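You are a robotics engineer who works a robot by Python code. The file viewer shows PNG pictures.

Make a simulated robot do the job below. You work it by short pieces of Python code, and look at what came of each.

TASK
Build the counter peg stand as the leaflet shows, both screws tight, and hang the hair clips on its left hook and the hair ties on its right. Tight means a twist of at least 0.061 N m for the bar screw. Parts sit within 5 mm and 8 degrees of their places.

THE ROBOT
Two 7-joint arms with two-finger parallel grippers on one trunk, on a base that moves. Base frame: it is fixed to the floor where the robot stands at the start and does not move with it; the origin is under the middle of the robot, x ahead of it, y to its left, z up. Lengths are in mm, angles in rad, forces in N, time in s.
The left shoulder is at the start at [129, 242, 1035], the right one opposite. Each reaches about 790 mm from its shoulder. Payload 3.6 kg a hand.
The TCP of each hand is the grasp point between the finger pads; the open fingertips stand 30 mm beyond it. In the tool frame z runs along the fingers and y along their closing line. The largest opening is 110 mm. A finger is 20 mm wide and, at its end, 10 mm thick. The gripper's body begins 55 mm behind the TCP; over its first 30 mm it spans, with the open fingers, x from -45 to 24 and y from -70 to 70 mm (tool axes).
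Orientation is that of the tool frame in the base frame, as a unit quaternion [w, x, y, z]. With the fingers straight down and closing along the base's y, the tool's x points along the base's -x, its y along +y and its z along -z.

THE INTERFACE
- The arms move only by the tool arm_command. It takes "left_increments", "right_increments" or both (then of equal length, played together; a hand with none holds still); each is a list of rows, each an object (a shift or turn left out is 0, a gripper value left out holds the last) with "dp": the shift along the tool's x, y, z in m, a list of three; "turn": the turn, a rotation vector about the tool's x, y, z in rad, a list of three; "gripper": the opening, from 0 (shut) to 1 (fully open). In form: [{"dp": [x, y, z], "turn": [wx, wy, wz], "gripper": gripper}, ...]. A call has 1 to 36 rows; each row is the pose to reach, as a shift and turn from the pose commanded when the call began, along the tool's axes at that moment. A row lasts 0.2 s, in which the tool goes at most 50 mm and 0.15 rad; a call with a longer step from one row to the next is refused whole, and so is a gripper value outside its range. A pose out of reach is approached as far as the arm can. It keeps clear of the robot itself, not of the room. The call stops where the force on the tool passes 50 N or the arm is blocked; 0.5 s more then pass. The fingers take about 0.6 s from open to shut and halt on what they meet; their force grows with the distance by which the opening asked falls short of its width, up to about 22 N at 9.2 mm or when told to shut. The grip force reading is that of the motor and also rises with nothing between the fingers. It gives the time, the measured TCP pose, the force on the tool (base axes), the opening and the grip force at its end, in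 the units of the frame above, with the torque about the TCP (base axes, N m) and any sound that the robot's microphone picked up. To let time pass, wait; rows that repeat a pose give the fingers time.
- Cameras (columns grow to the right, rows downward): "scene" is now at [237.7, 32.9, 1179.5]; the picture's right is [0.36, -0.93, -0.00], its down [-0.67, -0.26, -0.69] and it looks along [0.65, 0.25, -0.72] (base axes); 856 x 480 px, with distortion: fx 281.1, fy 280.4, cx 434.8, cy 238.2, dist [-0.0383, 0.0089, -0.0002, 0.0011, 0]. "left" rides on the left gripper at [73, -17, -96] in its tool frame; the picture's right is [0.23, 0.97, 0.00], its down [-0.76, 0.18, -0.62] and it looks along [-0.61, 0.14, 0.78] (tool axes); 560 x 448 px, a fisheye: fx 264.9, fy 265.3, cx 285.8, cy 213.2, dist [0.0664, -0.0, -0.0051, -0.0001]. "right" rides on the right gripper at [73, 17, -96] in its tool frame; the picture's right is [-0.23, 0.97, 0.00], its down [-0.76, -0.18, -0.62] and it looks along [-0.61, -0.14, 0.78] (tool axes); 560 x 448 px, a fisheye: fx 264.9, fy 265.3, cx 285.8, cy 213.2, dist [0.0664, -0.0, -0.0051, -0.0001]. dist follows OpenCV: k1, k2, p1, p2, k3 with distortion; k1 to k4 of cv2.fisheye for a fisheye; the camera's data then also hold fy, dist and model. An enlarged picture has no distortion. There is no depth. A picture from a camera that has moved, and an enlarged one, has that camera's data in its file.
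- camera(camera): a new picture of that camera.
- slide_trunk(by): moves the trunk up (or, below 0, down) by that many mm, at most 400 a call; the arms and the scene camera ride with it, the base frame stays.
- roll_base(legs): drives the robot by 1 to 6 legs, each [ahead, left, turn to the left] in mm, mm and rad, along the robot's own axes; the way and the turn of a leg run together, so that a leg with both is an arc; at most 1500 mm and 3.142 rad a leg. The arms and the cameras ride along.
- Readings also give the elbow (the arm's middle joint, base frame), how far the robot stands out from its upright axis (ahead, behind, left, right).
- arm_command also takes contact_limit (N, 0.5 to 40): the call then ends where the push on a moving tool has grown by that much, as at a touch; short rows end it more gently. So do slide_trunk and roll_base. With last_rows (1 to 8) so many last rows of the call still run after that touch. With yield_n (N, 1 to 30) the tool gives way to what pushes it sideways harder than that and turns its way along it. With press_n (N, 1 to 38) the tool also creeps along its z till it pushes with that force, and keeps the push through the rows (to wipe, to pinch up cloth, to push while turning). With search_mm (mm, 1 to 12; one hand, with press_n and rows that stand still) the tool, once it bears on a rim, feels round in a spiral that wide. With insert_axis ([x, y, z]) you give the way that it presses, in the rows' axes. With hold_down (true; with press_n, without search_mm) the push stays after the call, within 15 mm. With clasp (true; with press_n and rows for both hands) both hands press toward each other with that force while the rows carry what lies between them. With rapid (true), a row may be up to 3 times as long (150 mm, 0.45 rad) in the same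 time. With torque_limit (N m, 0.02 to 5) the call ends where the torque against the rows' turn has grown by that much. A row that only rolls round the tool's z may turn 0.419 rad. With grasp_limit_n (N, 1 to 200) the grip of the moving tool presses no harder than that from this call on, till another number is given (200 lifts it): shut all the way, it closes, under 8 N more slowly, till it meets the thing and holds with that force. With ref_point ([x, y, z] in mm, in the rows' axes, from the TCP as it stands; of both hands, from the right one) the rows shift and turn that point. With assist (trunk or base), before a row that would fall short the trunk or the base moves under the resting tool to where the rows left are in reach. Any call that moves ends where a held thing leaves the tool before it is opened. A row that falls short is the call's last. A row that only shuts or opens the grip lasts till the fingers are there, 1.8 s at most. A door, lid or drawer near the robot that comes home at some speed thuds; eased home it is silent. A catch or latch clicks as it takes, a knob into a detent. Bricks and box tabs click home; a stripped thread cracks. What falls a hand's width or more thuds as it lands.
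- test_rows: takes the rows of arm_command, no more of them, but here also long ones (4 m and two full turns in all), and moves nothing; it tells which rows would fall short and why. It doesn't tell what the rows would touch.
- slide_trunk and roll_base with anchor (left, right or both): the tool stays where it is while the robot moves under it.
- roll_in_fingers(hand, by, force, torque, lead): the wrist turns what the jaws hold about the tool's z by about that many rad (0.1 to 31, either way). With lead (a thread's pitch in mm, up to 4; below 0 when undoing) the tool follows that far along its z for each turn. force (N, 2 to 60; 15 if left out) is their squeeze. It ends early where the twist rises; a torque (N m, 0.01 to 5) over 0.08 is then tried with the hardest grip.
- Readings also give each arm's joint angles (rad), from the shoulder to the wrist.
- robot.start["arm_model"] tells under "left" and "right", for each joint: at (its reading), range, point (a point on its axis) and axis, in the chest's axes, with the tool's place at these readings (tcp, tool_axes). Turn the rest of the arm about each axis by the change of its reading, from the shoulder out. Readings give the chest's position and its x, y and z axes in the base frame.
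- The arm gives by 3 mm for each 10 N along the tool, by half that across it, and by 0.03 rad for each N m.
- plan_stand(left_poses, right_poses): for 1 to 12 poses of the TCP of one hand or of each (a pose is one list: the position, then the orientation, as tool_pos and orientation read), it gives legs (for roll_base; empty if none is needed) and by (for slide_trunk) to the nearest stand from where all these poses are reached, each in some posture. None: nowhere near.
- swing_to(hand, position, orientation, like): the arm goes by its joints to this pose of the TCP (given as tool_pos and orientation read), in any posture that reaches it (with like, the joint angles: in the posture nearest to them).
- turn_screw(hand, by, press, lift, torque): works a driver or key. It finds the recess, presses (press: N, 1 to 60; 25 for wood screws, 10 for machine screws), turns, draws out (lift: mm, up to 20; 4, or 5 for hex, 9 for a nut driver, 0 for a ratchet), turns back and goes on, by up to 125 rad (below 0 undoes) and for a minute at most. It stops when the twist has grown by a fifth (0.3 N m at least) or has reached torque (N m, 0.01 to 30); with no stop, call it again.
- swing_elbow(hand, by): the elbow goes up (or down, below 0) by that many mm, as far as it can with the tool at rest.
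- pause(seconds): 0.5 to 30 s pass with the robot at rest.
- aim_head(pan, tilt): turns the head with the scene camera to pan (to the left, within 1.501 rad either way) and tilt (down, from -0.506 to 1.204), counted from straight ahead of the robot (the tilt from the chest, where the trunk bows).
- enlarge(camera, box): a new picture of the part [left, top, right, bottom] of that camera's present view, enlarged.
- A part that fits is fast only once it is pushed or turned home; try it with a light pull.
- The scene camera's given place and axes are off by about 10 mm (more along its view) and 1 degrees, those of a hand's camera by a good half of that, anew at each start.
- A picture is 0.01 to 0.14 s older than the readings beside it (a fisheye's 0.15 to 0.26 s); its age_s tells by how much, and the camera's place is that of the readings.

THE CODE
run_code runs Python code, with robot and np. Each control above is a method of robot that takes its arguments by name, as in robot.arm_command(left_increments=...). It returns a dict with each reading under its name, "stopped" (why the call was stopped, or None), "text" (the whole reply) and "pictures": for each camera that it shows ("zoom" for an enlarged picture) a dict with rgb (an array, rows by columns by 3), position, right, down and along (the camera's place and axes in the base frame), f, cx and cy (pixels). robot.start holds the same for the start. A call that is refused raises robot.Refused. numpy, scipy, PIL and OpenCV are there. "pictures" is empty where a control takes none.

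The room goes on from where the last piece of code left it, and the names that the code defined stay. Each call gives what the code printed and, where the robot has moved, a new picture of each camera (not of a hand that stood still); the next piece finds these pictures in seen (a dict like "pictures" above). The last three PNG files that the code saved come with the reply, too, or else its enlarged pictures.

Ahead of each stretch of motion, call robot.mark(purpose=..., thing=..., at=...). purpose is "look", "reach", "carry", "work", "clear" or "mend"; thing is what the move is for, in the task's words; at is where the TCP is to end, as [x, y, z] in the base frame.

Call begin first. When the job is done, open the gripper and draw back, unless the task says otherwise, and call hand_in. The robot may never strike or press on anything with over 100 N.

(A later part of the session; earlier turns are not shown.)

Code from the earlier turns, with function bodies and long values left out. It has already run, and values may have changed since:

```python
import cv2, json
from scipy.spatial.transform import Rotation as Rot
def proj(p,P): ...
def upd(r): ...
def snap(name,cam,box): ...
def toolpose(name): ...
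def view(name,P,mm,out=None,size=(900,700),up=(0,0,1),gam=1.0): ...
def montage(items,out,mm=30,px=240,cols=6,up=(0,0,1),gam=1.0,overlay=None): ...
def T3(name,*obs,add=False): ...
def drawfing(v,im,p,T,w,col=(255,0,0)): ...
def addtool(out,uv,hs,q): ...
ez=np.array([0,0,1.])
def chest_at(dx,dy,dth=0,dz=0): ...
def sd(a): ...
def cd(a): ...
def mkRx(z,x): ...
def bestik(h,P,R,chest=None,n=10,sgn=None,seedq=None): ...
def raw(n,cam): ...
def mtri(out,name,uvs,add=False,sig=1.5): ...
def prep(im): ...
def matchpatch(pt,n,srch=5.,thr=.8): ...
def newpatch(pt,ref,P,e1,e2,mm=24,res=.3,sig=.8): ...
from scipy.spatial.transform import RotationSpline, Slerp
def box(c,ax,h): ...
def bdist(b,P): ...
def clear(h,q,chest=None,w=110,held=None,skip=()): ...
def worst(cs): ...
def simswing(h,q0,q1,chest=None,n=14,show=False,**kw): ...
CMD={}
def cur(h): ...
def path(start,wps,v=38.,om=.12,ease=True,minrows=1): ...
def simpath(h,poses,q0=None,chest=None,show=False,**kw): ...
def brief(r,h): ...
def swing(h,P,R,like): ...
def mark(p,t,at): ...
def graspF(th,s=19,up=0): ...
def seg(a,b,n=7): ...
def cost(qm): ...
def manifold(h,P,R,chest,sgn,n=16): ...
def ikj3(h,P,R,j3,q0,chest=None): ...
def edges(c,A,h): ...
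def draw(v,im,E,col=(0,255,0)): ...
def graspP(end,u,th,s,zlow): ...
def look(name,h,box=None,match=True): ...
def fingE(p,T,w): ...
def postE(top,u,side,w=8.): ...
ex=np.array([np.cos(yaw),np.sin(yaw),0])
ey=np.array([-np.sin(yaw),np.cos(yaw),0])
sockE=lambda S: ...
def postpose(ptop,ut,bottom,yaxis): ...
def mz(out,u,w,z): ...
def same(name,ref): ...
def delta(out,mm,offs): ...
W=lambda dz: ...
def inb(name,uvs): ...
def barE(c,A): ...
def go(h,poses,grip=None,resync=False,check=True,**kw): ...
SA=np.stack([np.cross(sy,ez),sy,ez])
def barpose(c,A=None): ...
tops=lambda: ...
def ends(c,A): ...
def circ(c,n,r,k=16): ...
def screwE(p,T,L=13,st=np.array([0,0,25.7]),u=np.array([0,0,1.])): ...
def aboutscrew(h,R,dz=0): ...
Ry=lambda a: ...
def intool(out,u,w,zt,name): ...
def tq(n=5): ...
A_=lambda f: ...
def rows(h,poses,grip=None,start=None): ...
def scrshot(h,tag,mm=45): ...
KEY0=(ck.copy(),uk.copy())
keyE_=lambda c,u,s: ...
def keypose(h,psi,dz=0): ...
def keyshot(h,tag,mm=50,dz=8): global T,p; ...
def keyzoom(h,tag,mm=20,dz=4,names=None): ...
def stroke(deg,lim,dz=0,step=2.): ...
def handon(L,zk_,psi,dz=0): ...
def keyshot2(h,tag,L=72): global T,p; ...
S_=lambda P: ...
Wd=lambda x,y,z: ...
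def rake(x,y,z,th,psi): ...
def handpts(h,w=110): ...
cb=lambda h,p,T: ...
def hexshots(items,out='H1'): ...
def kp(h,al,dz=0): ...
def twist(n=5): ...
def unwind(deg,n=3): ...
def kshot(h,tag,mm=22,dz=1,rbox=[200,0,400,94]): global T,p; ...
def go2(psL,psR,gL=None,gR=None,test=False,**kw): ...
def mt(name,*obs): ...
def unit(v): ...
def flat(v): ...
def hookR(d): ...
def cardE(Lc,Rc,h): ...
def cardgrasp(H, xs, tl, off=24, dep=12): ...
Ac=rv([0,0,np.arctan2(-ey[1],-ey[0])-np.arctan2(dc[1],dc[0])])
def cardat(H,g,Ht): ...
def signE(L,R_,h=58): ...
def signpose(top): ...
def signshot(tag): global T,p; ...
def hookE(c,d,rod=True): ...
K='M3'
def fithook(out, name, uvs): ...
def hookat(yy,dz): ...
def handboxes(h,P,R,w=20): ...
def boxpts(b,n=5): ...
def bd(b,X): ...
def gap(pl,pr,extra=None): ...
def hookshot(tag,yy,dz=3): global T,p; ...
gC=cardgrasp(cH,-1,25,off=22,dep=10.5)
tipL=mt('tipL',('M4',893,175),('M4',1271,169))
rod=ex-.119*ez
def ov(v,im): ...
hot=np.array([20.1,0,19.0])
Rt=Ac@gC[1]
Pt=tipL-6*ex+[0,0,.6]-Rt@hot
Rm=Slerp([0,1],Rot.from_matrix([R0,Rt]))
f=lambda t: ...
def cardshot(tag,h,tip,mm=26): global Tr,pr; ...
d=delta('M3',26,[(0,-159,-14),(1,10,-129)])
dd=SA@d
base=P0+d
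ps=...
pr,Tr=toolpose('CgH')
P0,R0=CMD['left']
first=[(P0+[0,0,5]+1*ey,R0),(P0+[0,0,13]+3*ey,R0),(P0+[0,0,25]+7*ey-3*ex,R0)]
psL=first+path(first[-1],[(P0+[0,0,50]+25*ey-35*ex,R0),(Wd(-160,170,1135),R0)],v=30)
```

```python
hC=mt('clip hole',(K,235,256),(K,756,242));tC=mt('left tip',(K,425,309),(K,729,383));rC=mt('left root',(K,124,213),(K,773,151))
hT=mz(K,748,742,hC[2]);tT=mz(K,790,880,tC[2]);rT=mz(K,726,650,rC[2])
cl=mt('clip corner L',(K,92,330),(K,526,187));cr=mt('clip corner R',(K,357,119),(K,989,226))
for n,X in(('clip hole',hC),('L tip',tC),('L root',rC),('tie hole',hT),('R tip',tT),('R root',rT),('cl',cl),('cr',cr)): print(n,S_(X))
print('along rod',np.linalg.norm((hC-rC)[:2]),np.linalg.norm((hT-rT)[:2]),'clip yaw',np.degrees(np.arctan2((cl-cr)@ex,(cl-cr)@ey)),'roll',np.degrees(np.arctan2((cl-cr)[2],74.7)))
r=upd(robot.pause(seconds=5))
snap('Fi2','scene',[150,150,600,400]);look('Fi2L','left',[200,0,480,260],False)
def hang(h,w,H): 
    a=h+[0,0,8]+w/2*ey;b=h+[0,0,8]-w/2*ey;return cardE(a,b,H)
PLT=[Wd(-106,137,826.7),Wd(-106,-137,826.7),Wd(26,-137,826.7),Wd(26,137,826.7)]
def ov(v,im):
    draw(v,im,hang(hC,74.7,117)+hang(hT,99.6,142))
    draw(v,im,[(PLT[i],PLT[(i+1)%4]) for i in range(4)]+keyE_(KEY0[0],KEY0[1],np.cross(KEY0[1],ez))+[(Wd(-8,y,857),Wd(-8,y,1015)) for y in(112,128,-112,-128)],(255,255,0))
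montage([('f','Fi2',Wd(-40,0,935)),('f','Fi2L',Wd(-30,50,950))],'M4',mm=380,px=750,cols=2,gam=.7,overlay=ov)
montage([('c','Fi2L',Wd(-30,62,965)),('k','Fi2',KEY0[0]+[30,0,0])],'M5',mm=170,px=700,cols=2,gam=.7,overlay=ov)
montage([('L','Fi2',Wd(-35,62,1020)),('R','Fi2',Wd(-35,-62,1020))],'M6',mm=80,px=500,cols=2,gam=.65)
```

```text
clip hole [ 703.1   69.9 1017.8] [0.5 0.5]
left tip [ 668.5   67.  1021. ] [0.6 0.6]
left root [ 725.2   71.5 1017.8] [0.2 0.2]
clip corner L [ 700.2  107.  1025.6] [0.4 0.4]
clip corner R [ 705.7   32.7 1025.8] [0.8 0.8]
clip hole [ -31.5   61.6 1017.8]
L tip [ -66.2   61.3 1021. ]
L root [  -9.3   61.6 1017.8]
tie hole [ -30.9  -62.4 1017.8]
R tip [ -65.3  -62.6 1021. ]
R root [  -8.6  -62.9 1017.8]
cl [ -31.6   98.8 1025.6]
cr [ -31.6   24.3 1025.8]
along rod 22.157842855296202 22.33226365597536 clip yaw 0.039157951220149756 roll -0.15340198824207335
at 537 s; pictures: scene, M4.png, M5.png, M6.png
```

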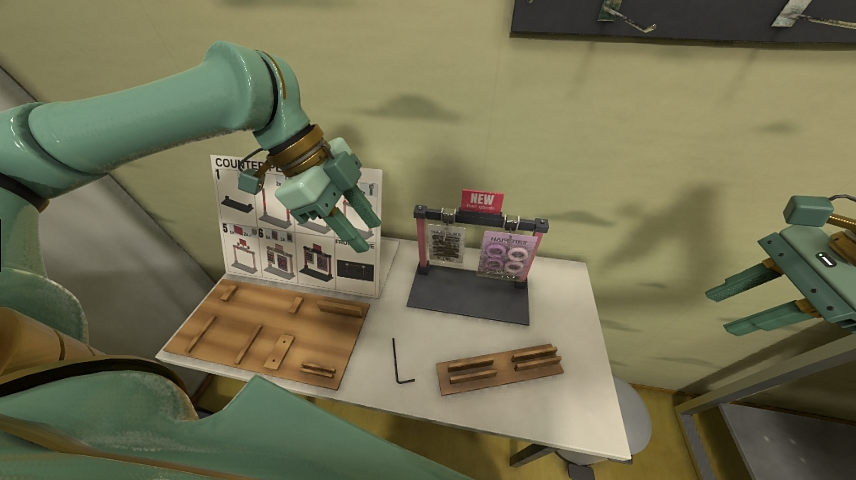

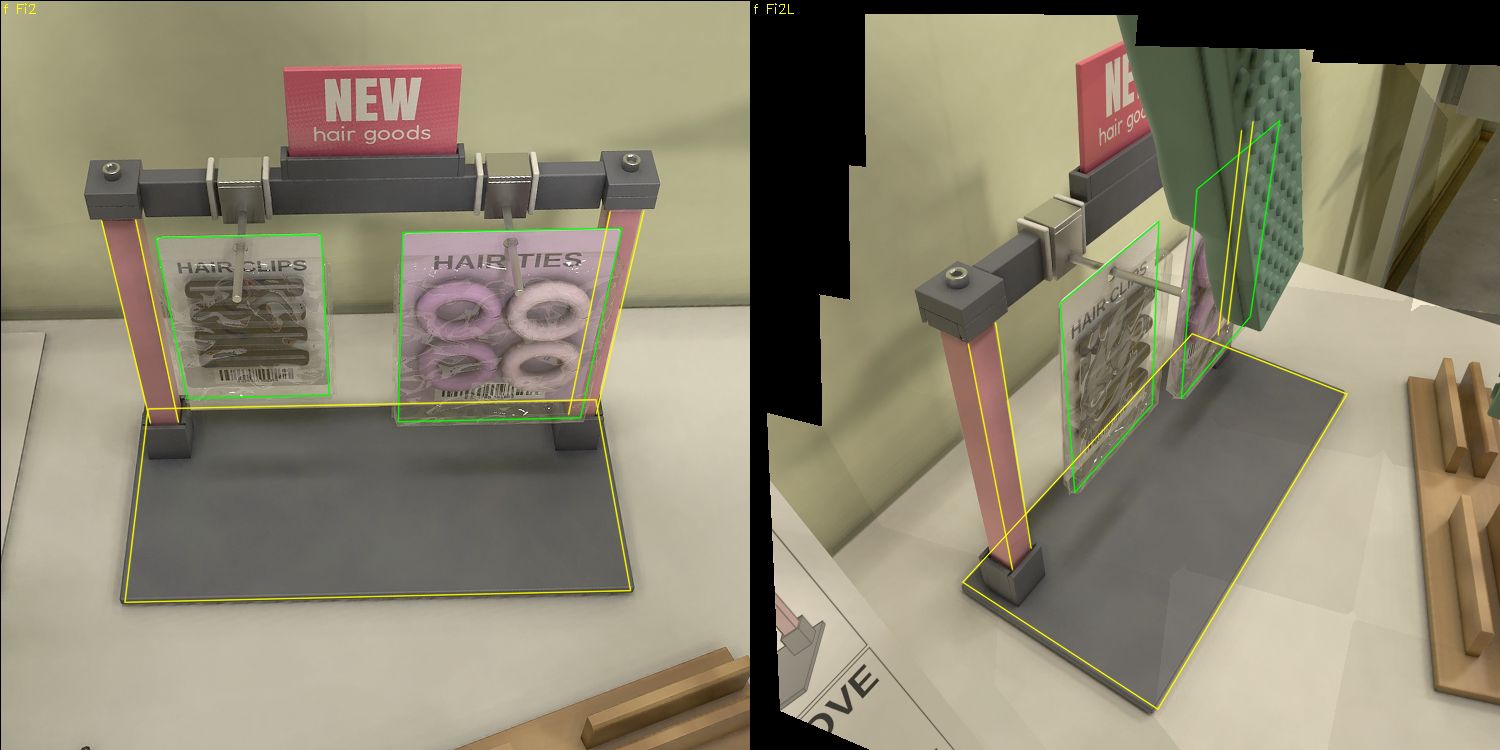

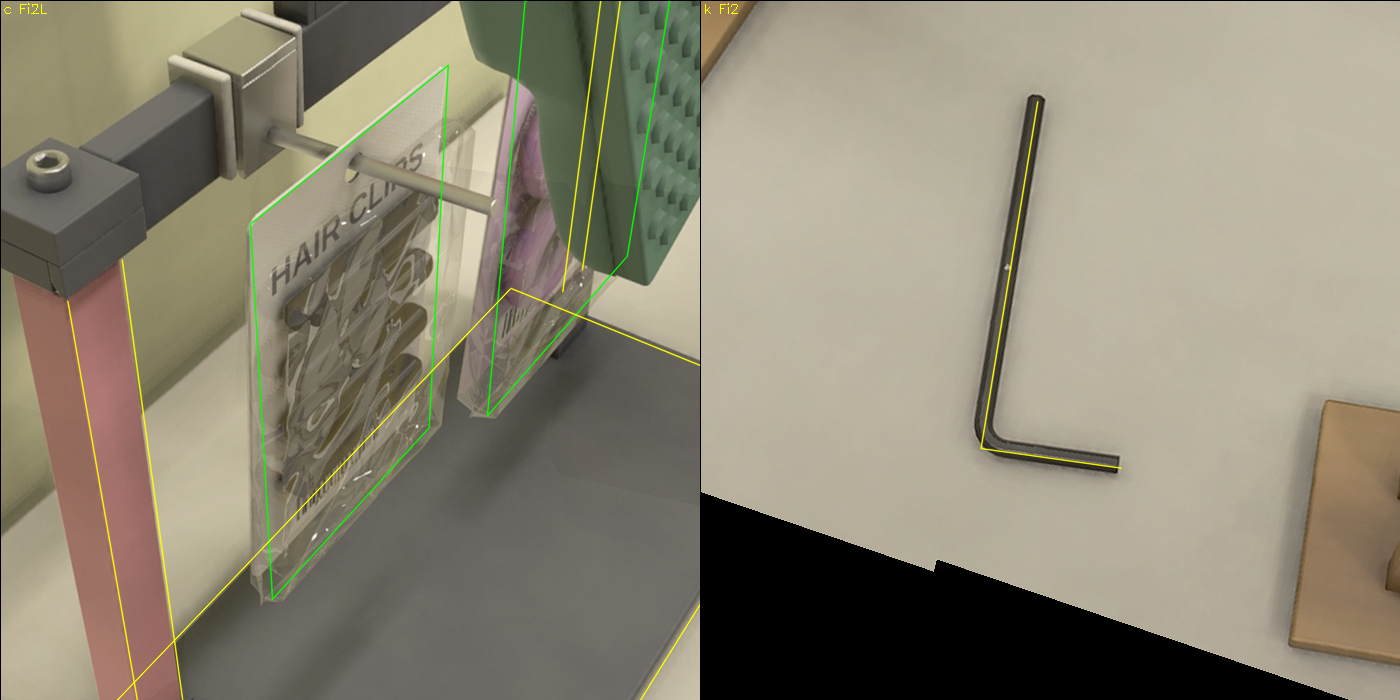

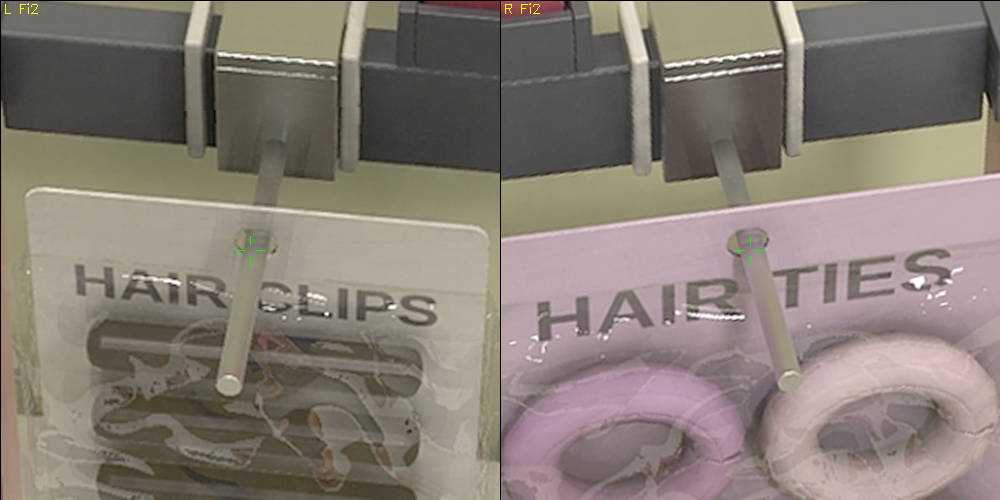

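Request:
hand_in()

```text
Handed in.
```

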